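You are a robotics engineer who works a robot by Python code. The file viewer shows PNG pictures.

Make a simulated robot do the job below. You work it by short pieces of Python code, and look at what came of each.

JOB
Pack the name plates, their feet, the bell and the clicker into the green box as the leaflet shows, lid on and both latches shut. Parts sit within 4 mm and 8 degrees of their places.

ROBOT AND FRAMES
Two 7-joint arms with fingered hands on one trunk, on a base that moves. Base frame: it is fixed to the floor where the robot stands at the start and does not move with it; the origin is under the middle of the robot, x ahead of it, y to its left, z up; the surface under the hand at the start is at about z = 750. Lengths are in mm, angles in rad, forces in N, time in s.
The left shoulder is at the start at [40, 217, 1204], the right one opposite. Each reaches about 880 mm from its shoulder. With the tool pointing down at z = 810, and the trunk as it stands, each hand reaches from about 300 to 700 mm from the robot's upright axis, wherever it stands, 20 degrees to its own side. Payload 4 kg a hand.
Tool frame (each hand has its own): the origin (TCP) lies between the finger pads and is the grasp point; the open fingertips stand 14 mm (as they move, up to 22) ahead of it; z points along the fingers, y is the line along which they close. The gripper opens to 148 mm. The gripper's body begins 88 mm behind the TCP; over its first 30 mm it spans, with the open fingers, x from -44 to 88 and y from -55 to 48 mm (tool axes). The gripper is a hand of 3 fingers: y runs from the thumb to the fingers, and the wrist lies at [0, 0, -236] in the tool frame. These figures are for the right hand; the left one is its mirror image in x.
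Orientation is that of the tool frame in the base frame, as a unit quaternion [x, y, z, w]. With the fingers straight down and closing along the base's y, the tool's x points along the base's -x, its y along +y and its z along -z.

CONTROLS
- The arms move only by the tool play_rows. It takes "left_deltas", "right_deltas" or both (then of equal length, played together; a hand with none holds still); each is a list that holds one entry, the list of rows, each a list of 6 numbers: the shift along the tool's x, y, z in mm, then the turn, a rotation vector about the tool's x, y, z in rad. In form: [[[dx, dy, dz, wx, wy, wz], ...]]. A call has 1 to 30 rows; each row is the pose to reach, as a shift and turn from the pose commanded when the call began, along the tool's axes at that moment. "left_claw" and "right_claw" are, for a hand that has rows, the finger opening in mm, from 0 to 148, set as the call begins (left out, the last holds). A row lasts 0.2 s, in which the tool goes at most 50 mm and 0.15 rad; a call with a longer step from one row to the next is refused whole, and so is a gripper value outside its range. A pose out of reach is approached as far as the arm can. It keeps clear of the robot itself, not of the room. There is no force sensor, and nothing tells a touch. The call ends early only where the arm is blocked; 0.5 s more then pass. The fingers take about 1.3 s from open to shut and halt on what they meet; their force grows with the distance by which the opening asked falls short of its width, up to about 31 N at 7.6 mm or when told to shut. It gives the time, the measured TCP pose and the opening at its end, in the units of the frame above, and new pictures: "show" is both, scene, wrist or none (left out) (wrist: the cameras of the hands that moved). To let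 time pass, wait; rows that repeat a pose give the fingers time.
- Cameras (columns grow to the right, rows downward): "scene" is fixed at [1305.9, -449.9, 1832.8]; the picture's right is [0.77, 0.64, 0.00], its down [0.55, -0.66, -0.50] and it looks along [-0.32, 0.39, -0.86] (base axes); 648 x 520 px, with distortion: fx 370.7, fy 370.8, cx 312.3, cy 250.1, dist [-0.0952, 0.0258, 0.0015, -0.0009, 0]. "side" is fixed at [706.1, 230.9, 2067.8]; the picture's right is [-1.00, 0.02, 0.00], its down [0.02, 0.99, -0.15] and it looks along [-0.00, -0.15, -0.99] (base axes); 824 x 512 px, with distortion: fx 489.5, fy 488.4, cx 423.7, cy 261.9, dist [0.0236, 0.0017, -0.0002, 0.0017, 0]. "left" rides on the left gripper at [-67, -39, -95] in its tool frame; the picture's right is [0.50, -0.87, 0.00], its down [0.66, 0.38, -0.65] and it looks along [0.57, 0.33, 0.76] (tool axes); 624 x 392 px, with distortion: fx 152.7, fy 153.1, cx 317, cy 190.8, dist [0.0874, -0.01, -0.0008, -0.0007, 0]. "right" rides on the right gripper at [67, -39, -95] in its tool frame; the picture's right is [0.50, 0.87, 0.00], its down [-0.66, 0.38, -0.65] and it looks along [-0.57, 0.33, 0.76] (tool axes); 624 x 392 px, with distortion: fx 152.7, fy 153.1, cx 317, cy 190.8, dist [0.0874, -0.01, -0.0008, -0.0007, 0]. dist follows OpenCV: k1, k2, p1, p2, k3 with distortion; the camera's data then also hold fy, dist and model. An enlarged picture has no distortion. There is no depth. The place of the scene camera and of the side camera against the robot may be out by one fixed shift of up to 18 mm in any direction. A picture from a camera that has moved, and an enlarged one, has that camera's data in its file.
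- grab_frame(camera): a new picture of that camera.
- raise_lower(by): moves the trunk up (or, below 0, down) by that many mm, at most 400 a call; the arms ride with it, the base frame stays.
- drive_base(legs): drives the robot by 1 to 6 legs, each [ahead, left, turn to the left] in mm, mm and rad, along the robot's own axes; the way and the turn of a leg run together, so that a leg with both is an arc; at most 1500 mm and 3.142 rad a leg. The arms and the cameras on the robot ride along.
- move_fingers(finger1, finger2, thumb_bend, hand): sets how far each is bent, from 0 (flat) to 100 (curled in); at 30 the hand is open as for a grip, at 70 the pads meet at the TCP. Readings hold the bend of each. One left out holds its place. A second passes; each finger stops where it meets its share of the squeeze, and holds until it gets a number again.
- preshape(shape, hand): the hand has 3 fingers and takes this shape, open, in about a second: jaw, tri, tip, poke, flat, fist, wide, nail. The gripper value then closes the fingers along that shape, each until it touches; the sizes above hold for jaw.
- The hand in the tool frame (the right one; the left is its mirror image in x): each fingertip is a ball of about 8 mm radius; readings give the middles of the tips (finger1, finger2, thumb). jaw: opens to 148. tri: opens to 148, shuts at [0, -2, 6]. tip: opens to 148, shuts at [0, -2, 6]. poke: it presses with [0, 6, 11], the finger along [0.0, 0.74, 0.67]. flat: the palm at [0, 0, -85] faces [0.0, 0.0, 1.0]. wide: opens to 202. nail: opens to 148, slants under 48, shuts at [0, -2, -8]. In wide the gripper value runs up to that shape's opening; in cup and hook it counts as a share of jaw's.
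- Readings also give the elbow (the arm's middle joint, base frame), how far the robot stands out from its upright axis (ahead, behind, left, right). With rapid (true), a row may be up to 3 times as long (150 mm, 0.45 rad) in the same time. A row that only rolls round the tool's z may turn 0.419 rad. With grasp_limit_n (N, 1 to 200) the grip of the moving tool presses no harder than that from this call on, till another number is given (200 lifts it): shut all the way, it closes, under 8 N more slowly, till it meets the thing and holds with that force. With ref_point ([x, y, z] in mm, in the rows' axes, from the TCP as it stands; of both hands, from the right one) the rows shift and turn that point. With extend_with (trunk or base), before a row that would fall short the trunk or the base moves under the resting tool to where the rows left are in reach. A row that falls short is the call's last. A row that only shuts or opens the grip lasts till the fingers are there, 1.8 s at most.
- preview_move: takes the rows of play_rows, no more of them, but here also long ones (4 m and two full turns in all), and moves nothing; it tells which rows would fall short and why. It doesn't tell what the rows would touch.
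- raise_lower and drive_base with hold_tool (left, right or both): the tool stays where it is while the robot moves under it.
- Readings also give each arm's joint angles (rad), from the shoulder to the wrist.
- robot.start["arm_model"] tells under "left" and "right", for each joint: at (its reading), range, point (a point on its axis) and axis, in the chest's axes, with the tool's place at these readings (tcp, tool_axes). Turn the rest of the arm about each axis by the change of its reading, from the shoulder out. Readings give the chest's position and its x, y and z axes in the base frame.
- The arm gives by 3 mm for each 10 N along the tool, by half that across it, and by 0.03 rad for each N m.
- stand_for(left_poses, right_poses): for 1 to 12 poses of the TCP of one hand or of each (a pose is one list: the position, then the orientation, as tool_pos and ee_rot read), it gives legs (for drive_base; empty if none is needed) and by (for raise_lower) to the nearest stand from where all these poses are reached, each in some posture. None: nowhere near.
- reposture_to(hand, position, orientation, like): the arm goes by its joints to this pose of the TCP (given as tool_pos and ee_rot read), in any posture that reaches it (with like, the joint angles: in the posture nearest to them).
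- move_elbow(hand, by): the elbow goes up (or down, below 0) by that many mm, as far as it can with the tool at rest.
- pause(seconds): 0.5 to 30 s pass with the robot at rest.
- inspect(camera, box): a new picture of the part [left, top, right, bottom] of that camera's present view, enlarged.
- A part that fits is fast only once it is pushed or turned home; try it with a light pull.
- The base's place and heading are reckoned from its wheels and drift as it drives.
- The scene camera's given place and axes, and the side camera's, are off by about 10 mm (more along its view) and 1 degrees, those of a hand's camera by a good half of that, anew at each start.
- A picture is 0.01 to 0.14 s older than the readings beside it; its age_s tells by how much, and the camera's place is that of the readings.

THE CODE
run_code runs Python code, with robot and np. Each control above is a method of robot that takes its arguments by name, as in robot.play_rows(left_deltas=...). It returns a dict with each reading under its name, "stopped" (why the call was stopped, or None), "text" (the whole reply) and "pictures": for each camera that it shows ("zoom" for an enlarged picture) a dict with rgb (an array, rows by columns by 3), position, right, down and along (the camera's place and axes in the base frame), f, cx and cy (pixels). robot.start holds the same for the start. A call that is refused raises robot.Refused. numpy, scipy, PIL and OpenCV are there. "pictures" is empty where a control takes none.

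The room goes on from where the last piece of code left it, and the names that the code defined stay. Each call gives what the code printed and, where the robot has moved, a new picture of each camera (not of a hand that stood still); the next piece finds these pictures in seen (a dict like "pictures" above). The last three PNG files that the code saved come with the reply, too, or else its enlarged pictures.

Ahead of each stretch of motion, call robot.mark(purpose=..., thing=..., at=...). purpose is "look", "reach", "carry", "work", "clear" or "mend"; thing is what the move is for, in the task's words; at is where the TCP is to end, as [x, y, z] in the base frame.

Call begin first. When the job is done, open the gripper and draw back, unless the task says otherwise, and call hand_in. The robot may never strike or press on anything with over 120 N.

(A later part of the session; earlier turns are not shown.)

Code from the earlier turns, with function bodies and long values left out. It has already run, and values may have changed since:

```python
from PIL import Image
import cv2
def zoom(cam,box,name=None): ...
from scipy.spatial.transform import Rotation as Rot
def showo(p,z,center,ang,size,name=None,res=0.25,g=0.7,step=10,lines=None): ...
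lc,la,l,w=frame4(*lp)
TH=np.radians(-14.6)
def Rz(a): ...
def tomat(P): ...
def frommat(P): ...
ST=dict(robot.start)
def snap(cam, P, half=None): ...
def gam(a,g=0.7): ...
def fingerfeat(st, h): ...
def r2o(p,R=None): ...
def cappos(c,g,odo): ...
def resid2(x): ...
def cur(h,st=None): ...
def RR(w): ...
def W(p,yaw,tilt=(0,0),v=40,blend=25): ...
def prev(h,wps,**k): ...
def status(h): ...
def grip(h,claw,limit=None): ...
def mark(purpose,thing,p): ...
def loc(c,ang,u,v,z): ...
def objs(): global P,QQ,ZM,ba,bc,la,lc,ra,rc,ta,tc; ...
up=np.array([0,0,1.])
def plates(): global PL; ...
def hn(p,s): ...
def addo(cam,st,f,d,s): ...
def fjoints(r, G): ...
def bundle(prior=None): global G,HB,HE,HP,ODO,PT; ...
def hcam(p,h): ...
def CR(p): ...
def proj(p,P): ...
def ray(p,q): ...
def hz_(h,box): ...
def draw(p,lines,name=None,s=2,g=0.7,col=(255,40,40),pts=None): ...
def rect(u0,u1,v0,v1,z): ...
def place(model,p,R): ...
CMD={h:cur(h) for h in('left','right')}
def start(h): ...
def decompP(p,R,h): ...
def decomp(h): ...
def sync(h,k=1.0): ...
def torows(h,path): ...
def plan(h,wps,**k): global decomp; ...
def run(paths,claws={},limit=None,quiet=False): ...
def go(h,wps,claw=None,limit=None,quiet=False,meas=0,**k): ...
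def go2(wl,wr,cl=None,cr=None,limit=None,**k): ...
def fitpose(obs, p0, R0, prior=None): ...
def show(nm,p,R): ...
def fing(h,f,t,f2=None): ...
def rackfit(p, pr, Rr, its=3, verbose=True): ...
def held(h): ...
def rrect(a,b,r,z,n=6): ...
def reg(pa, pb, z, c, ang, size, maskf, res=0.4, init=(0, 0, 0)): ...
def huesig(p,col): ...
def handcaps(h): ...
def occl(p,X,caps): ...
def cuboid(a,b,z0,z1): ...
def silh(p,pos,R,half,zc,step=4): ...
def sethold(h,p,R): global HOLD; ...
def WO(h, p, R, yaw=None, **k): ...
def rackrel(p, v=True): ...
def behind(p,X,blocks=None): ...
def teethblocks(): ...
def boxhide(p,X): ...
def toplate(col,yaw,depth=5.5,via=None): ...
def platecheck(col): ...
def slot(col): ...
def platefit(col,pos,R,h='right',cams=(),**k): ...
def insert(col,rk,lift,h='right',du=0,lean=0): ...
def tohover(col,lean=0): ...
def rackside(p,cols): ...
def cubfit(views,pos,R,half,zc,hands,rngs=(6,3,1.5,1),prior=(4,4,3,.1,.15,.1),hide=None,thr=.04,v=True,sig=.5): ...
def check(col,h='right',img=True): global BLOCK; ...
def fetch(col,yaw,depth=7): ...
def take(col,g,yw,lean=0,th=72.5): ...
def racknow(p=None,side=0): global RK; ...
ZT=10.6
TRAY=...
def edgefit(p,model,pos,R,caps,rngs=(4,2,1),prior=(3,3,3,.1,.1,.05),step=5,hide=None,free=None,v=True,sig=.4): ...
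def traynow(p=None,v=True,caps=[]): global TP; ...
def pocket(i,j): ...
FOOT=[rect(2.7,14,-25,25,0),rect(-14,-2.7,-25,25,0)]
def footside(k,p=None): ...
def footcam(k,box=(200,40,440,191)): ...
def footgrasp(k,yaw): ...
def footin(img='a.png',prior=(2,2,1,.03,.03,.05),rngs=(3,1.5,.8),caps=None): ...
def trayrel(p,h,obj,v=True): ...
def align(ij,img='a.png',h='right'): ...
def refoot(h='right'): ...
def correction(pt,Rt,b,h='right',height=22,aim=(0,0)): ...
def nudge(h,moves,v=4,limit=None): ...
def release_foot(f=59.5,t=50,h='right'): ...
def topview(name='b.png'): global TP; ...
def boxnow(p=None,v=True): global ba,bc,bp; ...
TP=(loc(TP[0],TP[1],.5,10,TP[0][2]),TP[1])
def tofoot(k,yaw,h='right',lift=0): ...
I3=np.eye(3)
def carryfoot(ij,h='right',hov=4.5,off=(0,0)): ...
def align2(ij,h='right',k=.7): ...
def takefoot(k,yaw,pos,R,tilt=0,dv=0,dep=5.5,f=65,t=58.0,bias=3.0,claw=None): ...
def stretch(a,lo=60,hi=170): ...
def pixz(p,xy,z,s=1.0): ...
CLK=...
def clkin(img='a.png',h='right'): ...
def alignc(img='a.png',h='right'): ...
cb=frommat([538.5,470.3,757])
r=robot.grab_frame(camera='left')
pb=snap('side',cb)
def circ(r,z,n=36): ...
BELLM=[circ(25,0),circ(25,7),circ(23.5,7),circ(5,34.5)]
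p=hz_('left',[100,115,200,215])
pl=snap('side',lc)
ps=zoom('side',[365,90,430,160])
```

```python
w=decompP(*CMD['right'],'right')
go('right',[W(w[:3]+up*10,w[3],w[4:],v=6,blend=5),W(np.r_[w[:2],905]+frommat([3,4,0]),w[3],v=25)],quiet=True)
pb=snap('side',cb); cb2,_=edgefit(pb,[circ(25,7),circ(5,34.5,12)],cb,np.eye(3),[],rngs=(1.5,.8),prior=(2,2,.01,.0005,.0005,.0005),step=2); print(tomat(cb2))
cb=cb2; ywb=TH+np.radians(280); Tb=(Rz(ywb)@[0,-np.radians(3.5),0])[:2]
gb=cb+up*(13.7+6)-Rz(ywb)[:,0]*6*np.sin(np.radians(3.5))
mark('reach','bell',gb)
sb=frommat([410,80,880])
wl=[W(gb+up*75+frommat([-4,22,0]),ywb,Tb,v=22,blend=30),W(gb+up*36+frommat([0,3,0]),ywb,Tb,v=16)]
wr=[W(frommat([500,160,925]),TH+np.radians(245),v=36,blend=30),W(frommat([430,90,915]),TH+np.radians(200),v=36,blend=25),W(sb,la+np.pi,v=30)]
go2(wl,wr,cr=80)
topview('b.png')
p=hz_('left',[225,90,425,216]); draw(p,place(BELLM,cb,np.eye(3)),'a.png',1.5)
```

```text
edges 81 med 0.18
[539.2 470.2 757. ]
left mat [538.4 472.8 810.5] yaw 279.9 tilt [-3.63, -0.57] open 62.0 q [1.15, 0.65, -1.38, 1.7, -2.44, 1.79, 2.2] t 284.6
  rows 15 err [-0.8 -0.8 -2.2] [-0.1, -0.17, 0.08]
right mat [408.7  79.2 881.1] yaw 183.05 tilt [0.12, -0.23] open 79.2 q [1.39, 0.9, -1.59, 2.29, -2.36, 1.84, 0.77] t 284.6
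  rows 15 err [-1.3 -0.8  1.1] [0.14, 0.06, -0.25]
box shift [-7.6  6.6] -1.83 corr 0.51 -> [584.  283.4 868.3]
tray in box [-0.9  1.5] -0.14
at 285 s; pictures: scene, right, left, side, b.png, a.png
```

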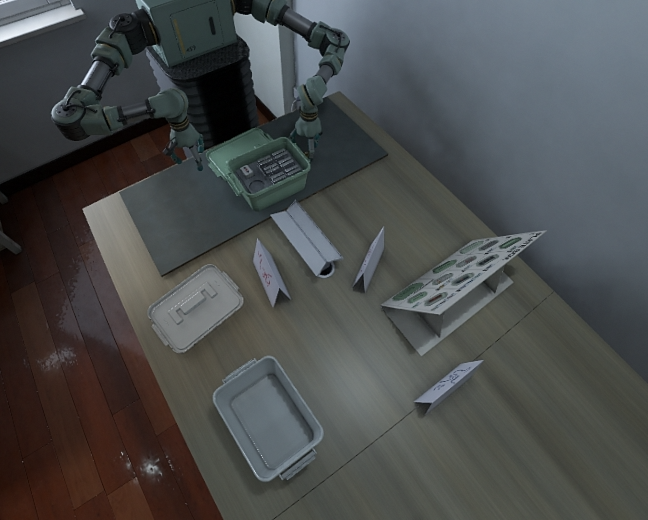

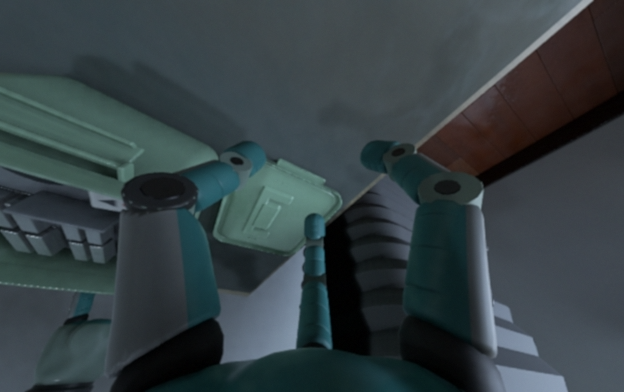

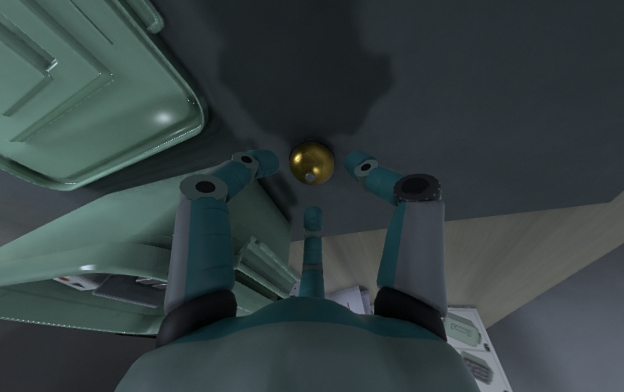

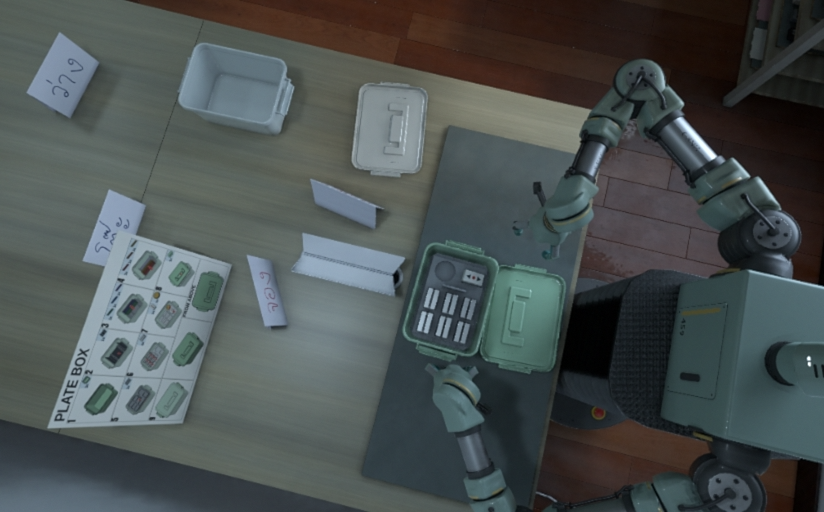

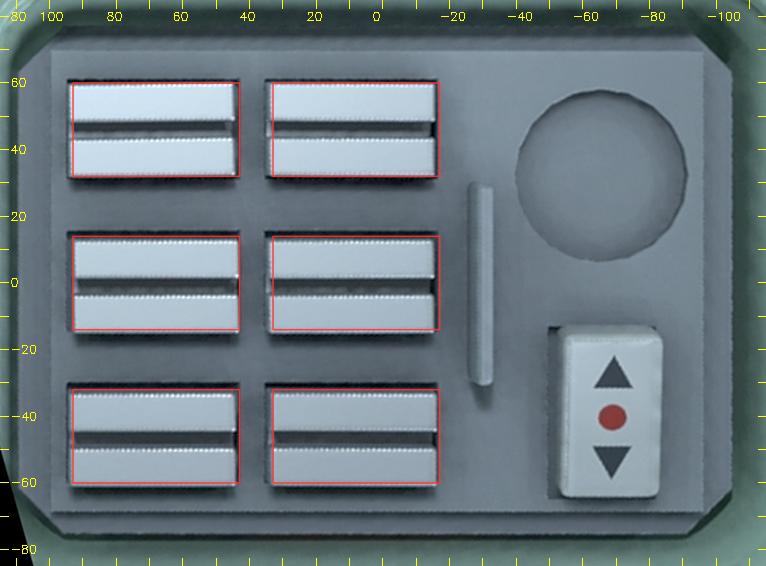

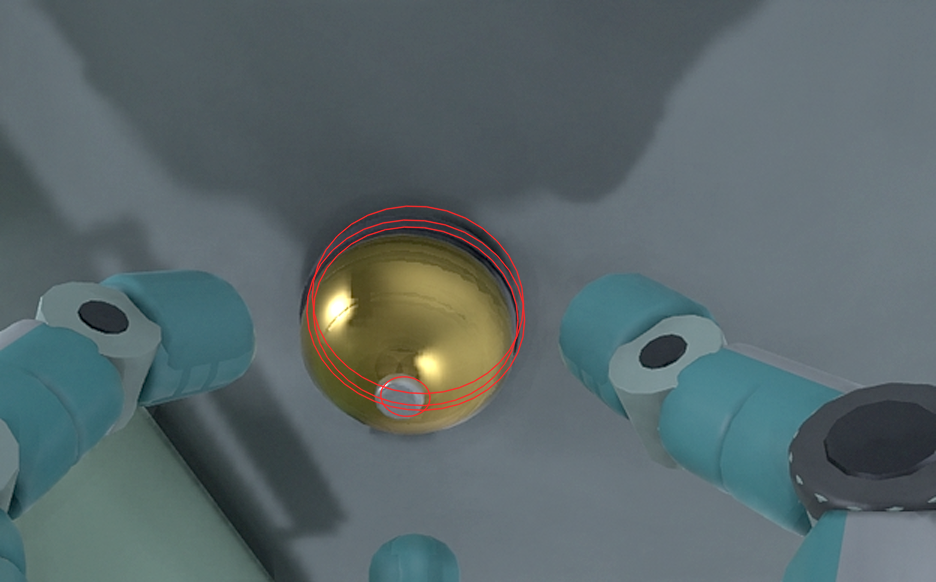

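```python
p=hz_('left',[270,132,354,190]); a0=draw(p,[],None,1.5,.5); Image.fromarray(stretch(a0,40,190)).save('a.png')
a0=draw(p,place([circ(25,0),circ(25,5),circ(25,10),circ(5,34.5)],cb,np.eye(3)),None,1.5,.5); Image.fromarray(stretch(a0,40,190)).save('b.png')
p=hz_('right',[10,85,170,185]); draw(p,[],'c.png',1.6,.9)
```

```text
at 285 s; pictures: a.png, b.png, c.png
```

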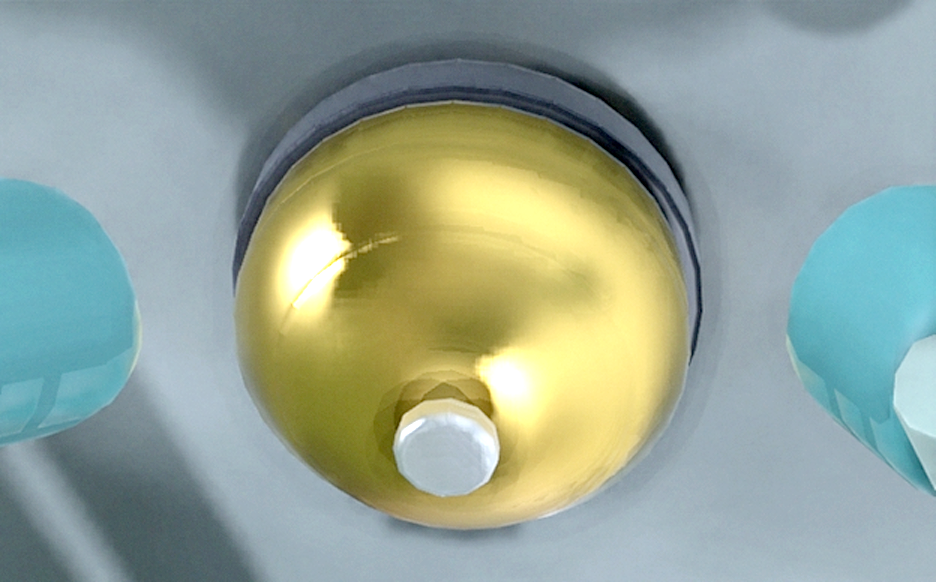

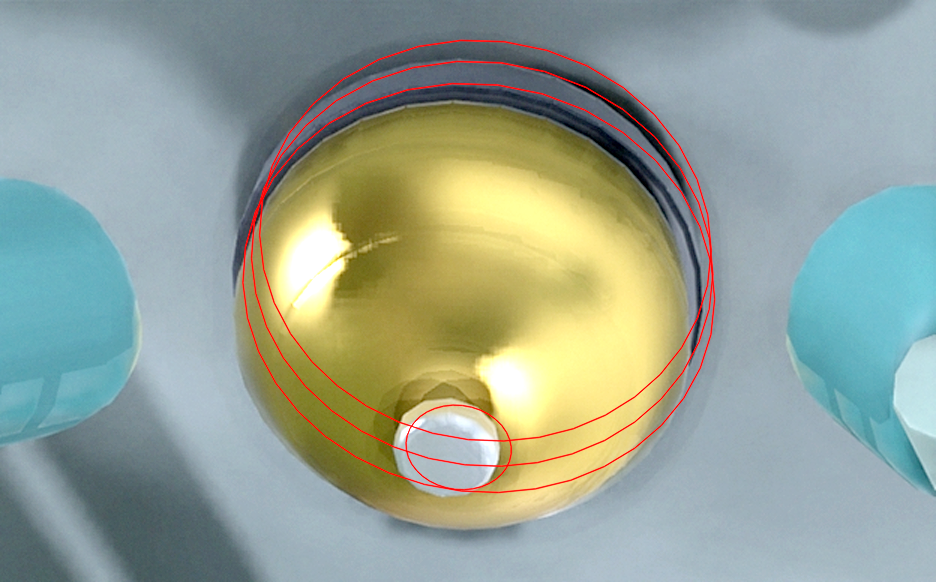

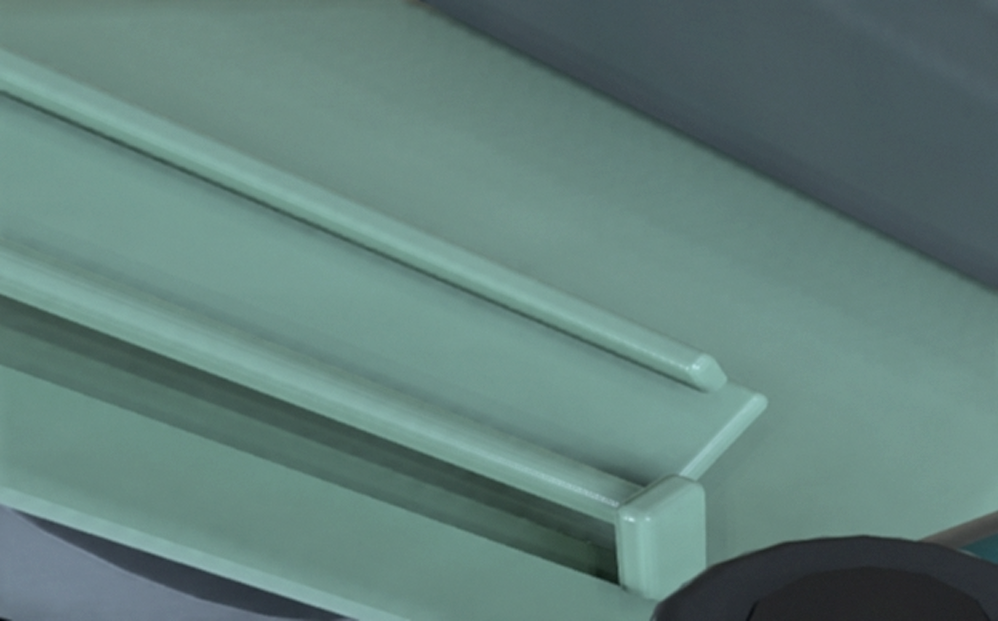

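```python
def arc(r,z,a0,a1,n=16):
    t=np.linspace(a0,a1,n+1); return np.c_[r*np.cos(t),r*np.sin(t),0*t+z]
def bellmodel(p,pos,R):
    d=(CR(p)[0]-pos)@R; a=np.arctan2(d[1],d[0])
    return [arc(25,0,a-1.0,a+1.0),arc(25,6,a-1.5,a+1.5),arc(5,34.5,a+np.pi-1.6,a+np.pi+1.6,8)]
p=hz_('left',[270,132,354,190]); c0=pixz(p,(468,59),757,1.5); C=CR(p)[0]; dd=(c0-C)*[1,1,0]; c0=c0+dd/np.linalg.norm(dd)*25
c3,R3=edgefit(p,bellmodel(p,c0,np.eye(3)),c0,np.eye(3),[],rngs=(1.2,.6),prior=(2,2,.01,.001,.001,.001),step=1.5); print(tomat(c3),tomat(c3-cb))
cbm=.6*c3+.4*cb; gb=cbm+up*(13.5+6)-Rz(ywb)[:,0]*6*np.sin(np.radians(3.5))
go('left',[W(gb+up*14,ywb,Tb,v=14,blend=5),W(gb,ywb,Tb,v=8)],limit=200,meas=.8)
fing('left',59.3,59.3); sethold('left',cbm,np.eye(3))
p=hz_('left',[245,120,385,208]); draw(p,place(bellmodel(p,cbm,np.eye(3)),cbm,np.eye(3)),'a.png',1.5,.6)
```

```text
edges 53 med 0.64
[539.  464.1 757. ] [-0.2 -6.1  0. ]
left mat [538.8 468.2 778.2] yaw 279.91 tilt [-3.24, -0.72] open 62.0 q [1.09, 0.62, -1.39, 1.66, -2.48, 1.74, 2.22] t 285.8
  rows 4 err [-0.3  1.3  1.7] [-0.09, 0.17, -0.16]
open 35.0 bend [58.0, 58.0, 58.0] tips [[-26.5, 13.8, 5.5], [24.7, 15.3, 6.6], [0.2, -29.4, 6.0]]
at 287 s; pictures: scene, left, side, a.png
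```

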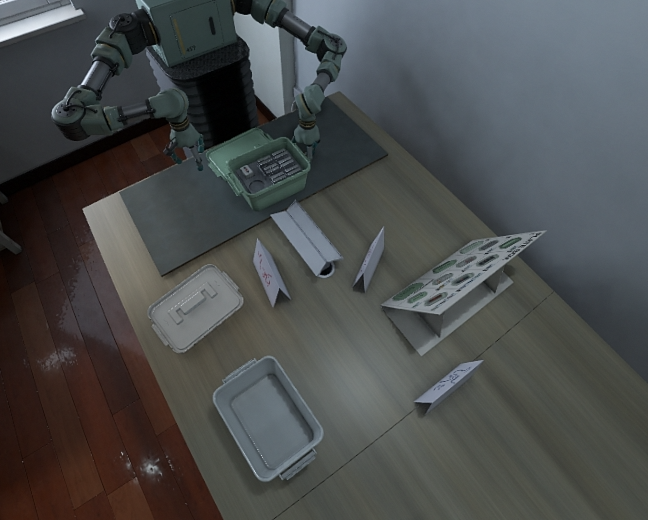

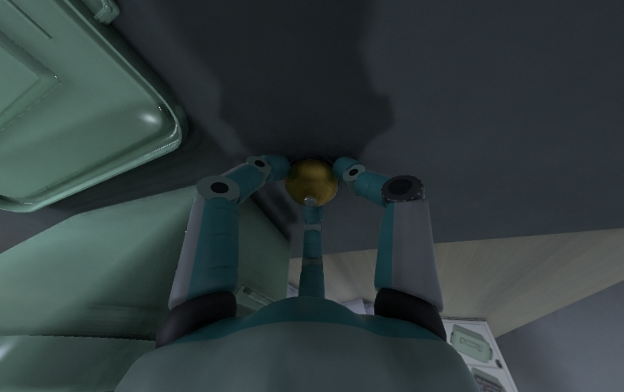

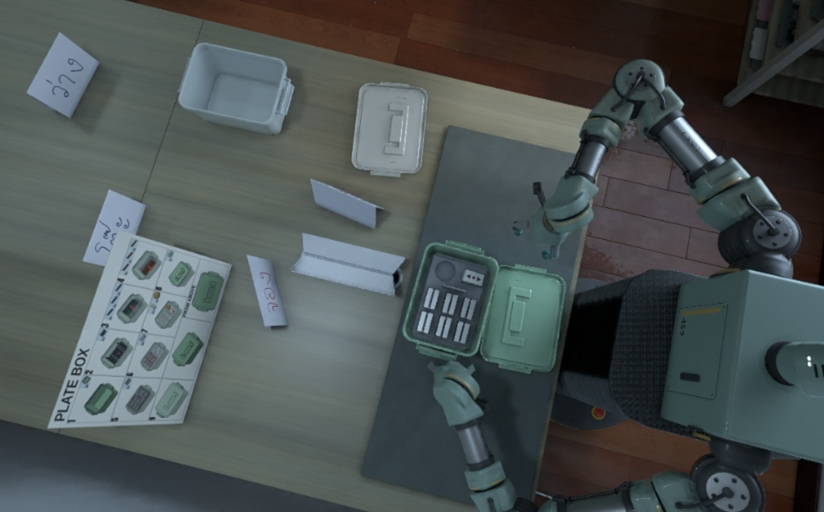

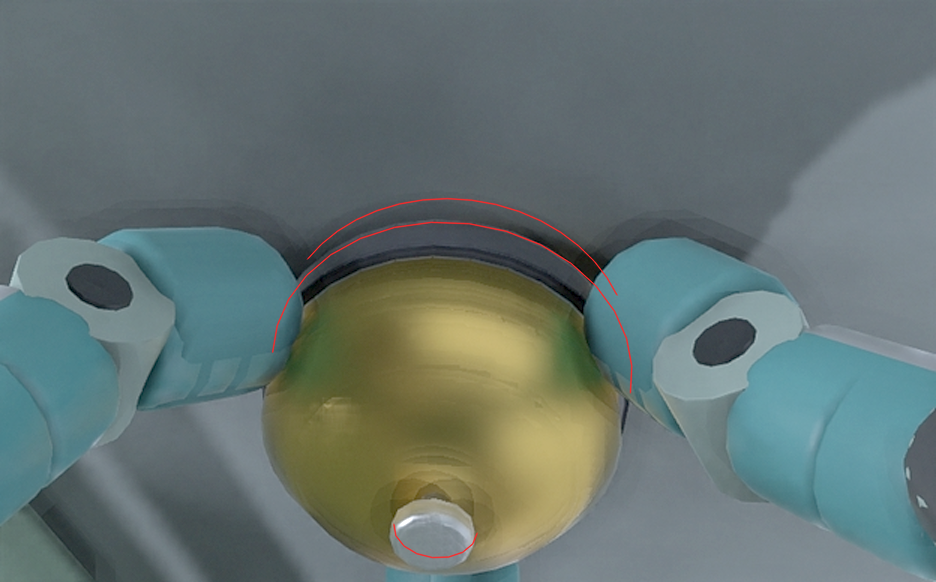

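```python
boxnow()
p0,R0=cur('left'); tips=np.array(ST['left_fingertips']); ct=p0+R0@tips.mean(0); ct[2]=757; print('tripod centre',tomat(ct))
s=1.5
bot=[(310,272),(350,238),(400,223),(445,220),(500,228),(550,249),(590,281)]
top=[(305,292),(350,265),(400,250),(445,247),(500,255),(550,278),(587,303)]
def cfit(P):
    A=np.c_[2*P[:,:2],np.ones(len(P))]; x=np.linalg.lstsq(A,(P[:,:2]**2).sum(1),rcond=None)[0]; return np.r_[x[:2],P[0,2]],np.sqrt(x[2]+x[0]**2+x[1]**2)
for nm,pts,z in [('bot',bot,757),('top',top,763)]:
    P=np.array([pixz(p,q,z,s) for q in pts]); c_,r_=cfit(P); print(nm,tomat(c_),r_.round(2),np.linalg.norm(P[:,:2]-ct[:2],axis=1).round(1).tolist())
for z in (789,791.5,793): print('knob',z,tomat(pixz(p,(433,542),z,s)))
draw(p,place([circ(25,0),circ(25,6),circ(5,34.5)],ct,np.eye(3)),'a.png',1.5,.6,pts=[p0+R0@t for t in tips])
```

```text
box shift [-7.6  6.6] -1.83 corr 0.51 -> [583.9 283.4 868.3]
tripod centre [538.2 466.7 757. ]
bot [542.1 464.8 757. ] 25.38 [23.0, 22.4, 21.4, 21.0, 21.1, 21.6, 22.5]
top [543.5 464.1 763. ] 26.4 [23.0, 21.6, 20.8, 20.6, 20.7, 21.1, 22.2]
knob 789 [543.6 464.3 789. ]
knob 791.5 [541.2 465.5 791.5]
knob 793 [539.7 466.2 793. ]
at 287 s; pictures: a.png
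```

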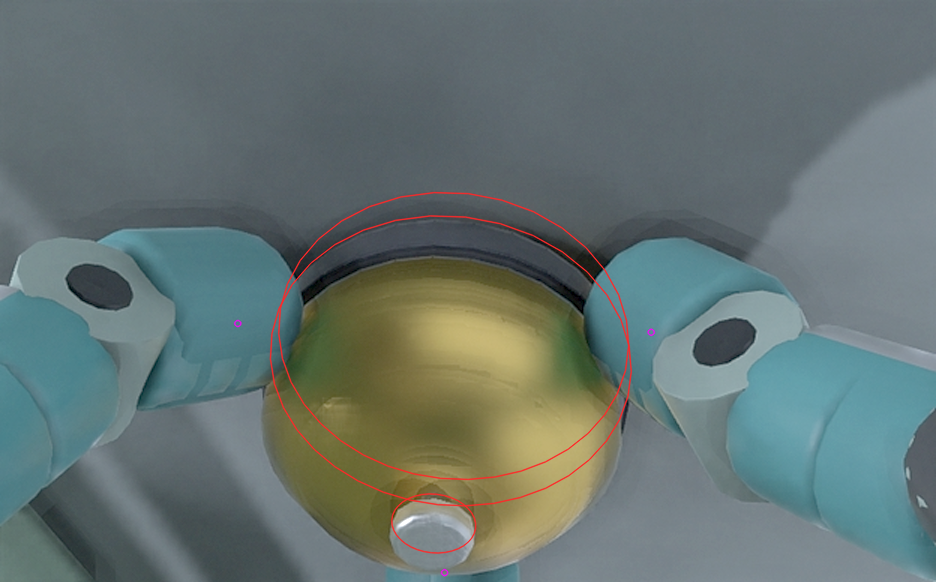

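```python
h='left'; cs=frommat([541.7,465.0,757]); sethold(h,cs,np.eye(3)); w=decompP(*CMD[h],h)
t=loc(TP[0],TP[1],32,-68,TP[0][2]+5); ywp=TP[1]+np.radians(253); Rs=Rz(ywp-w[3]); mark('carry','bell',t+up*20)
wps=[W(w[:3]+up*14,w[3],w[4:],v=10,blend=8),W(np.r_[w[:2],925]+frommat([0,12,0]),w[3],w[4:],v=34,blend=28),WO(h,np.r_[t[:2],903],Rs,v=40,blend=24),WO(h,t+up*(5.6+7),Rs,v=18)]
prev(h,wps+[WO(h,t,Rs)])
go(h,wps); print(ST['left_fingertips'])
pos,R=held(h)
p=hz_(h,[170,50,460,232]); pt,Rt=trayrel(p,h,[(pos+up*16,R,np.array([24,24,18.])),(loc(TP[0],TP[1],-40,-69,843.7),Rz(TP[1]),np.array([26,16,11.]))])
print('tray seen off by',tomat(pt-TP[0]),'bell bottom vs pocket',(pos-pt)@Rt-[32,-68,ZT])
draw(p,place([circ(25,0)],pos,R)+place(TRAY[:9],pt,Rt)+place(CLK,pt+Rt@[-40,-68,25],Rt),'a.png',1.6,.6)
ps=snap('scene',t,30); draw(ps,place([circ(25,0),circ(5,34.5)],pos,R)+place(TRAY[8:9],TP[0],Rz(TP[1])),'b.png',1.3,.6)
```

```text
16 rows: every row is in reach
left fingertips at the last pose, as now bent (base frame): [[616.0, 56.0, 851.0], [658.0, 27.0, 850.0], [661.0, 76.0, 849.0]]
left mat [611.9 219.4 867.9] yaw 251.35 tilt [-3.53, 0.8] open 34.6 q [1.39, -0.08, -1.49, 0.92, -2.29, 1.8, 1.68] t 291.3
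  rows 16 err [ 1.   0.4 -0.2] [0.42, -0.31, 0.04]
[[-26.5, 13.8, 5.5], [26.1, 13.8, 6.3], [-0.3, -27.8, 6.8]]
edges 74 med 0.34
tray seen off by [-0.2 -0.2  0.1] bell bottom vs pocket [1.2 0.5 6.5]
at 291 s; pictures: scene, left, side, a.png, b.png
```

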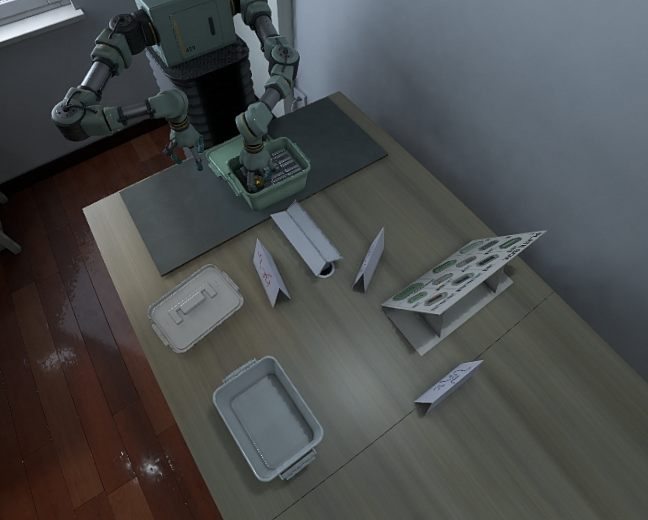

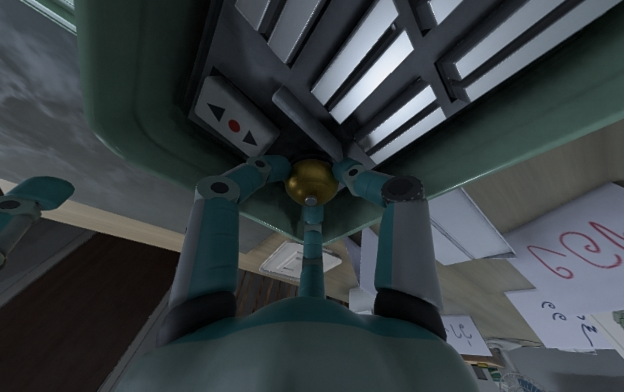

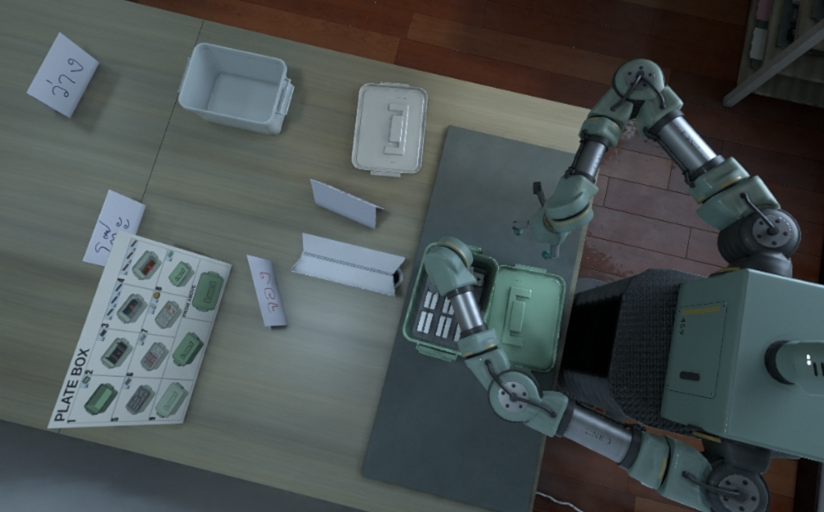

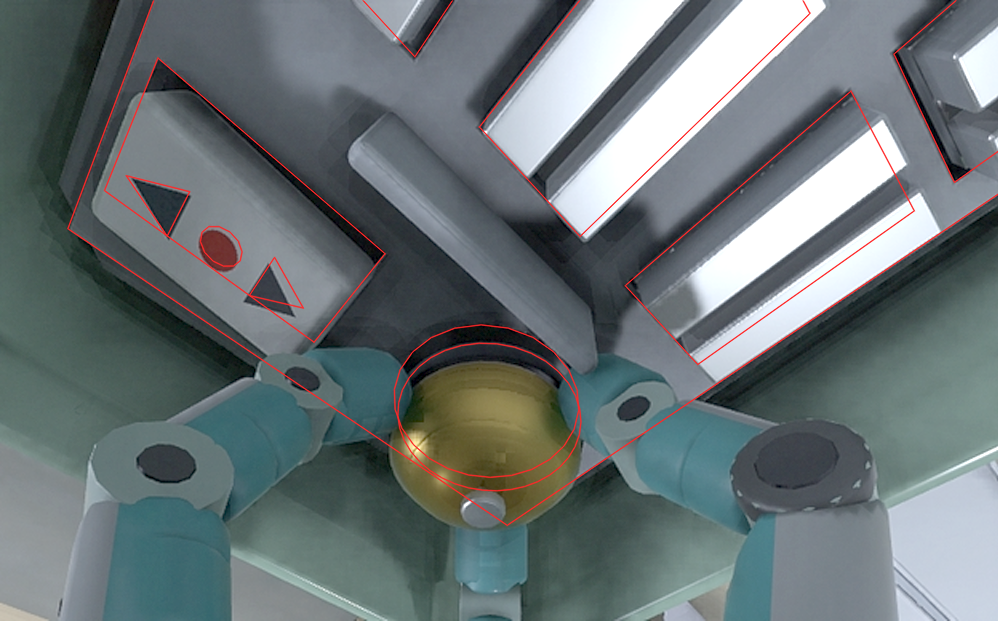

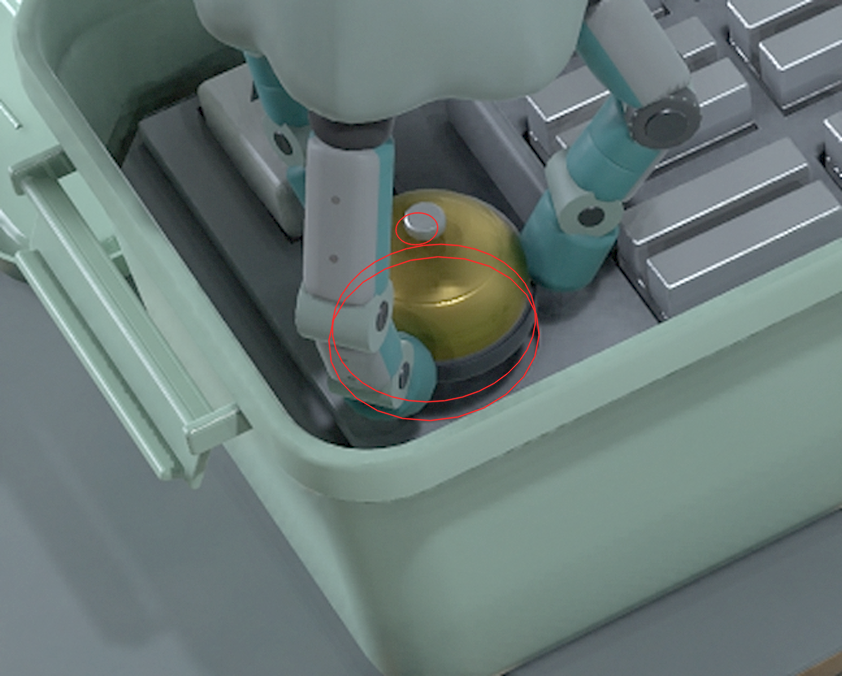

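```python
ps=snap('scene',t+up*10,17)
Lf=sum([place(FOOT,pocket(*ij),Rz(TP[1])) for ij in [(1,0),(0,0)]],[])
a0=draw(ps,place([circ(25,0),circ(25,6),circ(5,34.5)],pos,R)+place(TRAY[:9],TP[0],Rz(TP[1]))+Lf,None,1.5,.5); Image.fromarray(stretch(a0,30,220)).save('a.png')
a0=draw(ps,[],None,1.5,.5); Image.fromarray(stretch(a0,30,220)).save('b.png')
p=hz_(h,[262,130,362,193]); a0=draw(p,[],None,1.5,.45); Image.fromarray(stretch(a0,30,170)).save('c.png')
```

```text
at 291 s; pictures: a.png, b.png, c.png
```

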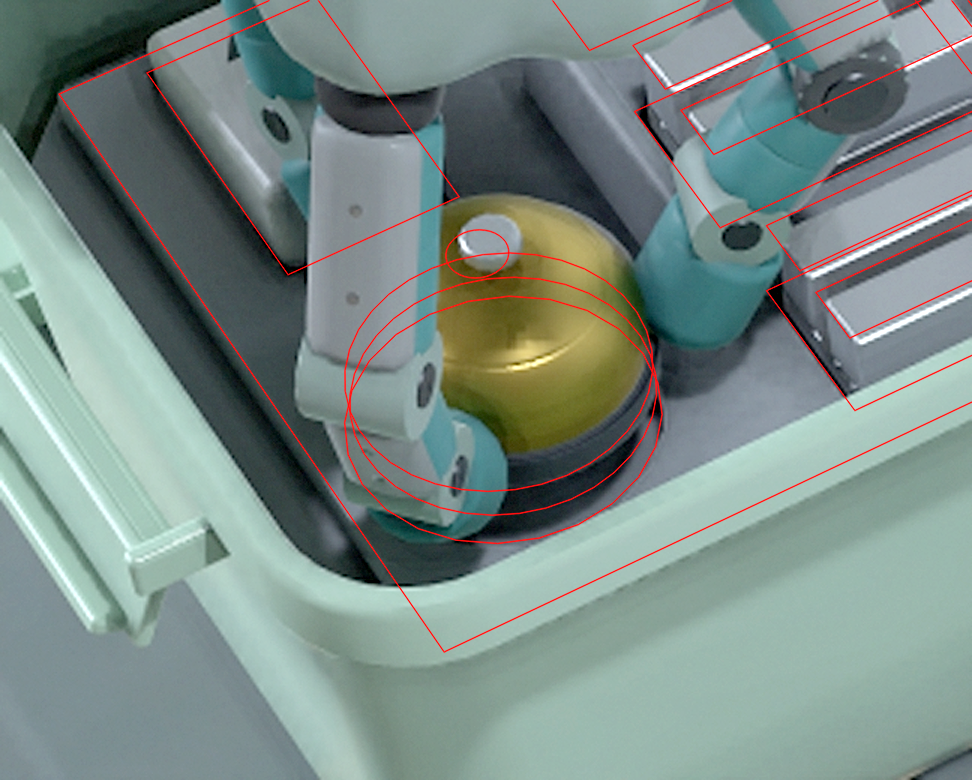

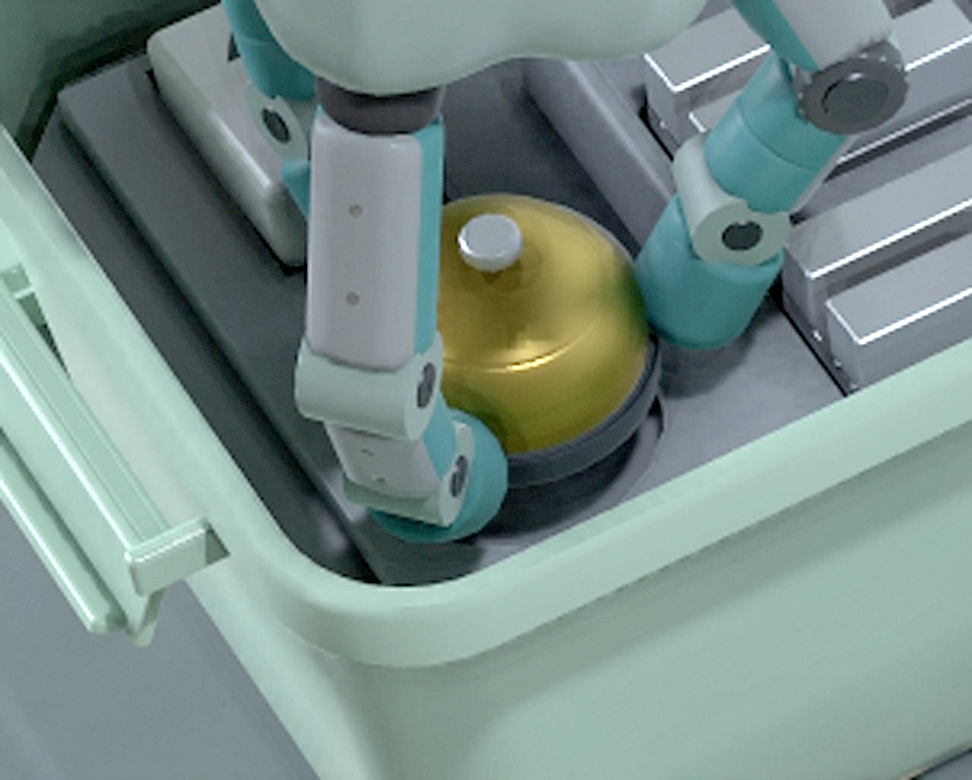

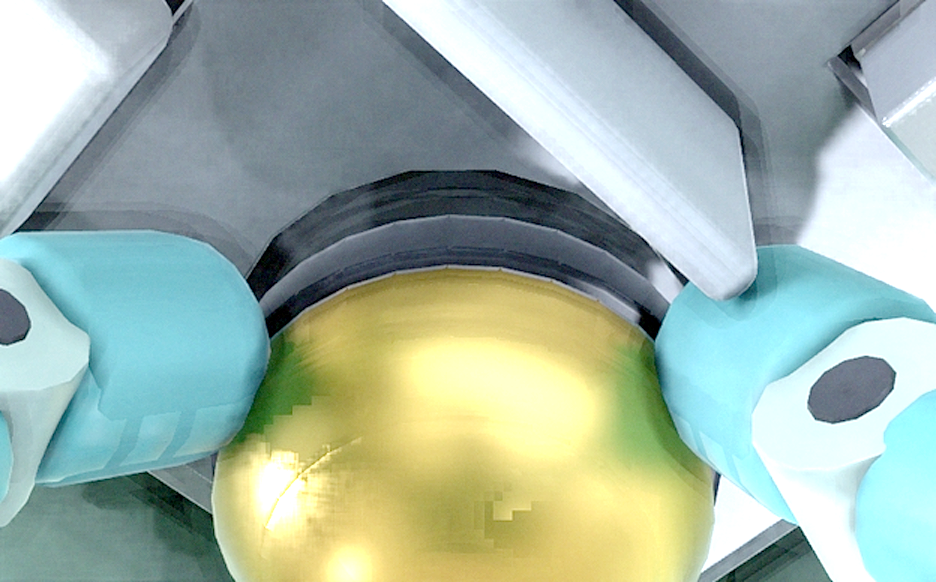

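```python
pw=hz_(h,[262,160,362,223]); a0=draw(pw,[],'a.png',1.5,.6)
sb_=[(510,487),(545,483),(580,470),(615,447),(642,418),(657,388)]; sd_=[(445,205),(495,193),(550,202),(600,226),(635,262)]; sk_=(490,237)
lb_=[(262,303),(300,262),(350,233),(400,219),(445,215),(500,219),(560,236),(610,262),(662,312)]
def rayp(p,xy,s=1.5):
    C,Rm=CR(p); q=(np.array(xy,float)+.5)/s-.5; d=Rm@np.array([(q[0]-p['cx'])/p['f'],(q[1]-p['cy'])/p['f'],1.]); return C,d/np.linalg.norm(d)
X=pixz(ps,(490,237),880,1.5); print((proj(ps,X[None])+.5)*1.5-.5)
for z in (844,846,848,850,852):
    A=np.array([pixz(ps,q,z,1.5) for q in sb_]); B=np.array([pixz(p,q,z,1.5) for q in lb_])+(TP[0]-pt)*[1,1,0]
    c_,r_=cfit(np.vstack([A,B])); res=np.linalg.norm(np.vstack([A,B])[:,:2]-c_[:2],axis=1)-r_
    print(z,'centre vs pocket',((c_-t)@Rz(TP[1]))[:2].round(2).tolist(),'r',r_.round(2),'rms',res.std().round(2))
p0,R0=cur(h); print('tripod centre vs pocket',((p0+R0@np.array(ST['left_fingertips']).mean(0)-t)@Rz(TP[1])).round(2).tolist(), 't z',t[2])
```

```text
[[490. 237.]]
844 centre vs pocket [-1.17, 2.97] r 21.37 rms 1.02
846 centre vs pocket [-0.88, 2.71] r 22.42 rms 0.68
848 centre vs pocket [-0.61, 2.45] r 23.52 rms 0.4
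850 centre vs pocket [-0.37, 2.2] r 24.65 rms 0.26
852 centre vs pocket [-0.14, 1.95] r 25.83 rms 0.37
tripod centre vs pocket [-1.03, 3.36, 27.63] t z 834.1230594641945
at 291 s; pictures: a.png
```

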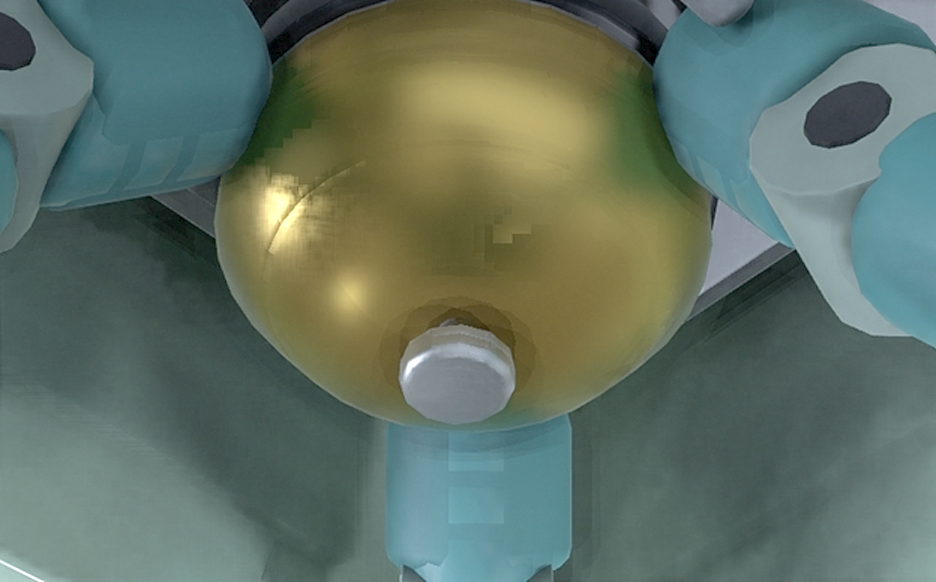

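```python
Rtp=Rz(TP[1]); piv=t+Rtp@[-.35,2.2,0]; piv[2]=850.3
w=decompP(*cur(h),h); Rd=Rot.from_rotvec(-np.r_[w[4:6],0]*.85).as_matrix(); print(tomat(np.r_[np.degrees(w[4:6]),0]))
sethold(h,piv,Rd.T)
d=Rtp@np.array([.35,-2.2,0])
nudge(h,[(d-up*4,Rd,piv),(d-up*9.6,Rd,piv)],v=3); status(h); print(ST['left_fingertips'])
pos,R=held(h)
pT=hz_(h,[170,50,460,232]); pt,Rt=trayrel(pT,h,[(pos+up*16,np.eye(3),np.array([24,24,18.])),(loc(TP[0],TP[1],-40,-69,843.7),Rz(TP[1]),np.array([26,16,11.]))]); print('tray seen off',tomat(pt-TP[0]),'bell vs pocket',(pos-t)@Rtp)
ps=snap('scene',t+up*10,17); a0=draw(ps,[],None,1.5,.5); Image.fromarray(stretch(a0,30,220)).save('b.png')
p=hz_(h,[262,130,362,193]); a0=draw(p,[],None,1.5,.45); Image.fromarray(stretch(a0,30,170)).save('c.png')
```

```text
[-3.5  0.8  0. ]
left mat [613.2 217.  860.4] yaw 251.46 tilt [-0.23, 0.12] open 34.6 q [1.39, -0.13, -1.53, 0.87, -2.31, 1.81, 1.68] t 293.0
[[-26.5, 13.8, 5.5], [26.1, 13.8, 6.3], [-0.3, -27.8, 6.8]]
edges 57 med 0.42
tray seen off [-0.3 -0.3 -0.2] bell vs pocket [1.2 0.8 8.6]
at 293 s; pictures: scene, left, side, b.png, c.png
```

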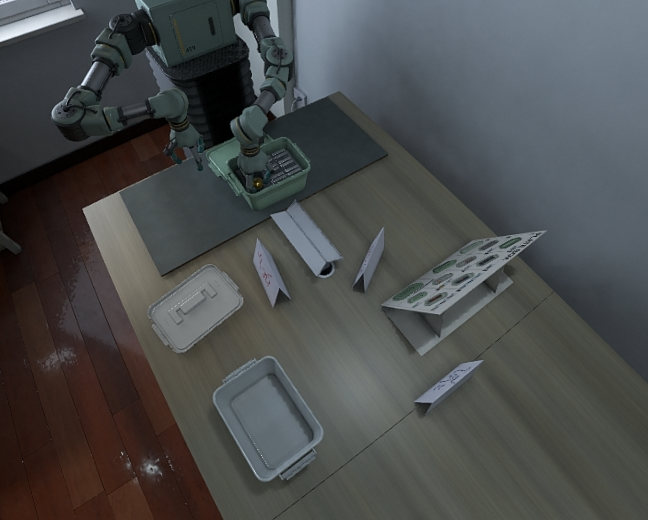

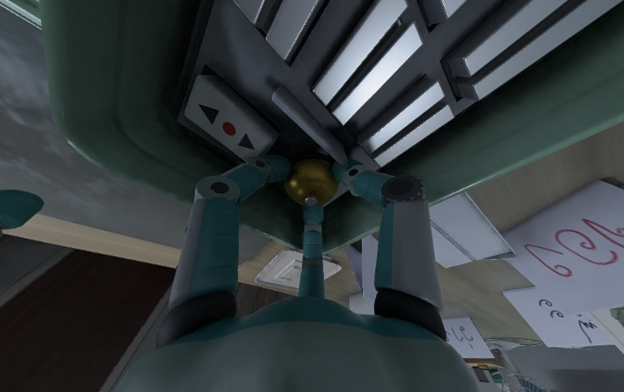

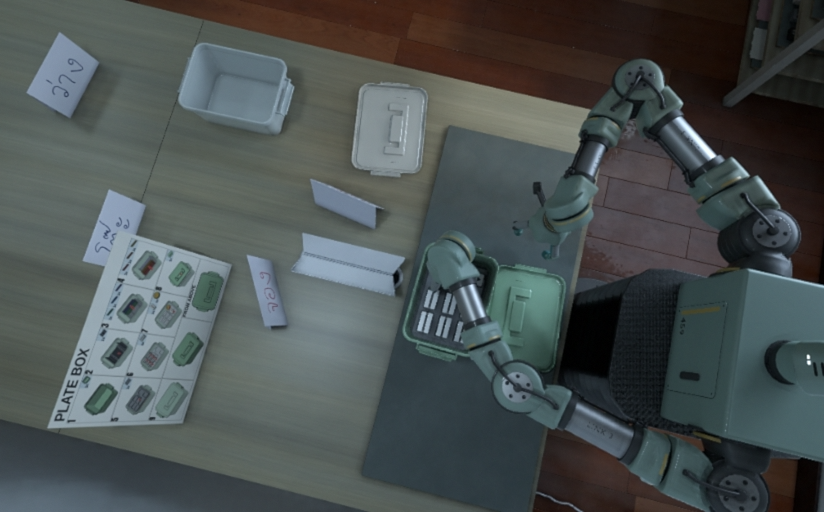

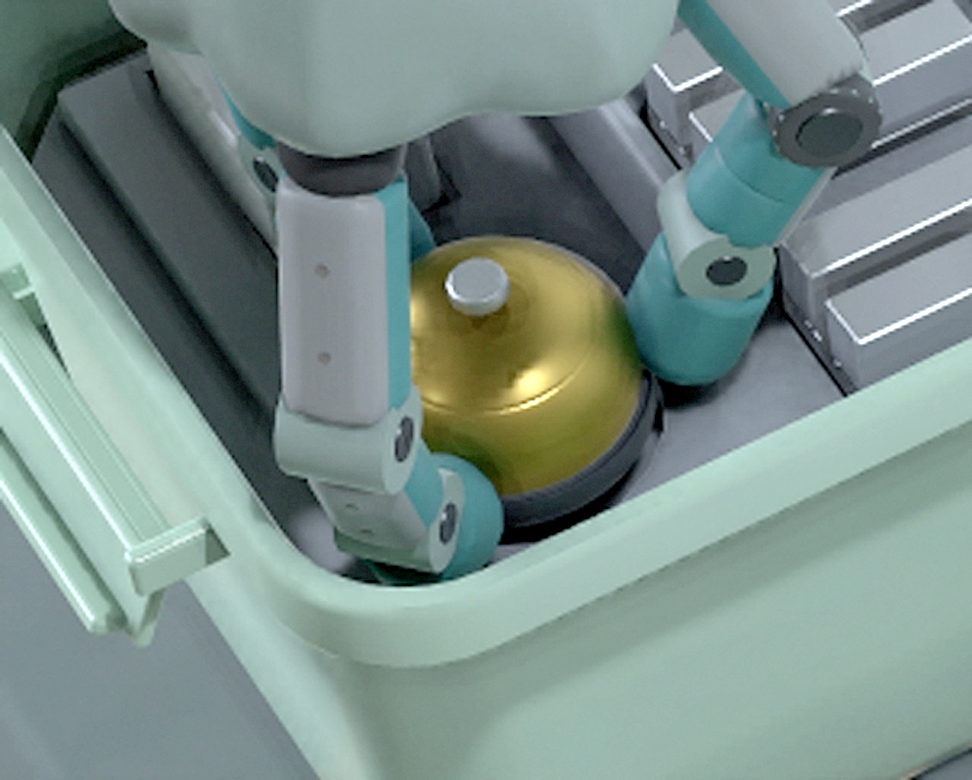

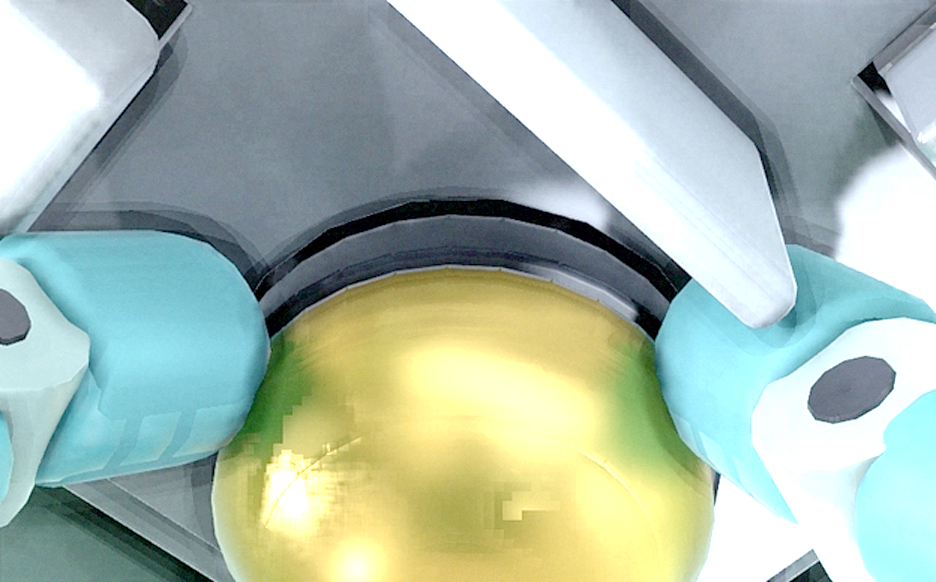

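```python
sb_=[(505,528),(545,522),(580,508),(612,487),(640,455),(656,420)]
lp_=[(262,283),(300,245),(350,217),(400,203),(440,199),(500,199),(560,212),(620,243),(672,287)]
from scipy.optimize import least_squares
def cfix(P,r,c0):
    return least_squares(lambda c:np.linalg.norm(P[:,:2]-c,axis=1)-r,c0[:2]).x
PP=np.array([pixz(p,q,t[2]+5.6,1.5) for q in lp_]); cp=cfix(PP,26,t); print('pocket seen by left cam',((np.r_[cp,t[2]]-t)@Rtp).round(2).tolist())
for z in (840,841,842,843,844):
    A=np.array([pixz(ps,q,z,1.5) for q in sb_]); B=np.array([pixz(p,q,z,1.5) for q in lb_])-np.r_[cp-t[:2],0]
    c_,r_=cfit(np.vstack([A,B])); res=np.linalg.norm(np.vstack([A,B])[:,:2]-c_[:2],axis=1)-r_
    print(z,'centre vs pocket',((c_-t)@Rtp)[:2].round(2).tolist(),'r',r_.round(2),'rms',res.std().round(2))
```

```text
pocket seen by left cam [1.76, -0.34, 0.0]
840 centre vs pocket [-0.41, 0.22] r 24.08 rms 0.43
841 centre vs pocket [-0.29, 0.02] r 24.65 rms 0.36
842 centre vs pocket [-0.18, -0.17] r 25.23 rms 0.33
843 centre vs pocket [-0.08, -0.37] r 25.82 rms 0.34
844 centre vs pocket [0.03, -0.56] r 26.41 rms 0.4
at 293 s; pictures: none, as the robot has not moved
```

```python
piv=held(h)[0]
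nudge(h,[(Rtp@np.array([-.2,0,-5.0]),I3,piv)],v=2); status(h); print(ST['left_fingertips'])
ps=snap('scene',t+up*10,17); a0=draw(ps,[],None,1.5,.5); Image.fromarray(stretch(a0,30,220)).save('b.png')
p=hz_(h,[262,130,362,193]); a0=draw(p,[],None,1.5,.45); Image.fromarray(stretch(a0,30,170)).save('c.png')
```

```text
left mat [612.2 215.9 854.9] yaw 251.24 tilt [-0.23, 0.12] open 35.9 q [1.39, -0.13, -1.53, 0.87, -2.31, 1.8, 1.68] t 294.2
[[-25.9, 14.6, 5.6], [25.3, 15.3, 5.9], [0.5, -28.8, 7.0]]
at 294 s; pictures: scene, left, side, b.png, c.png
```

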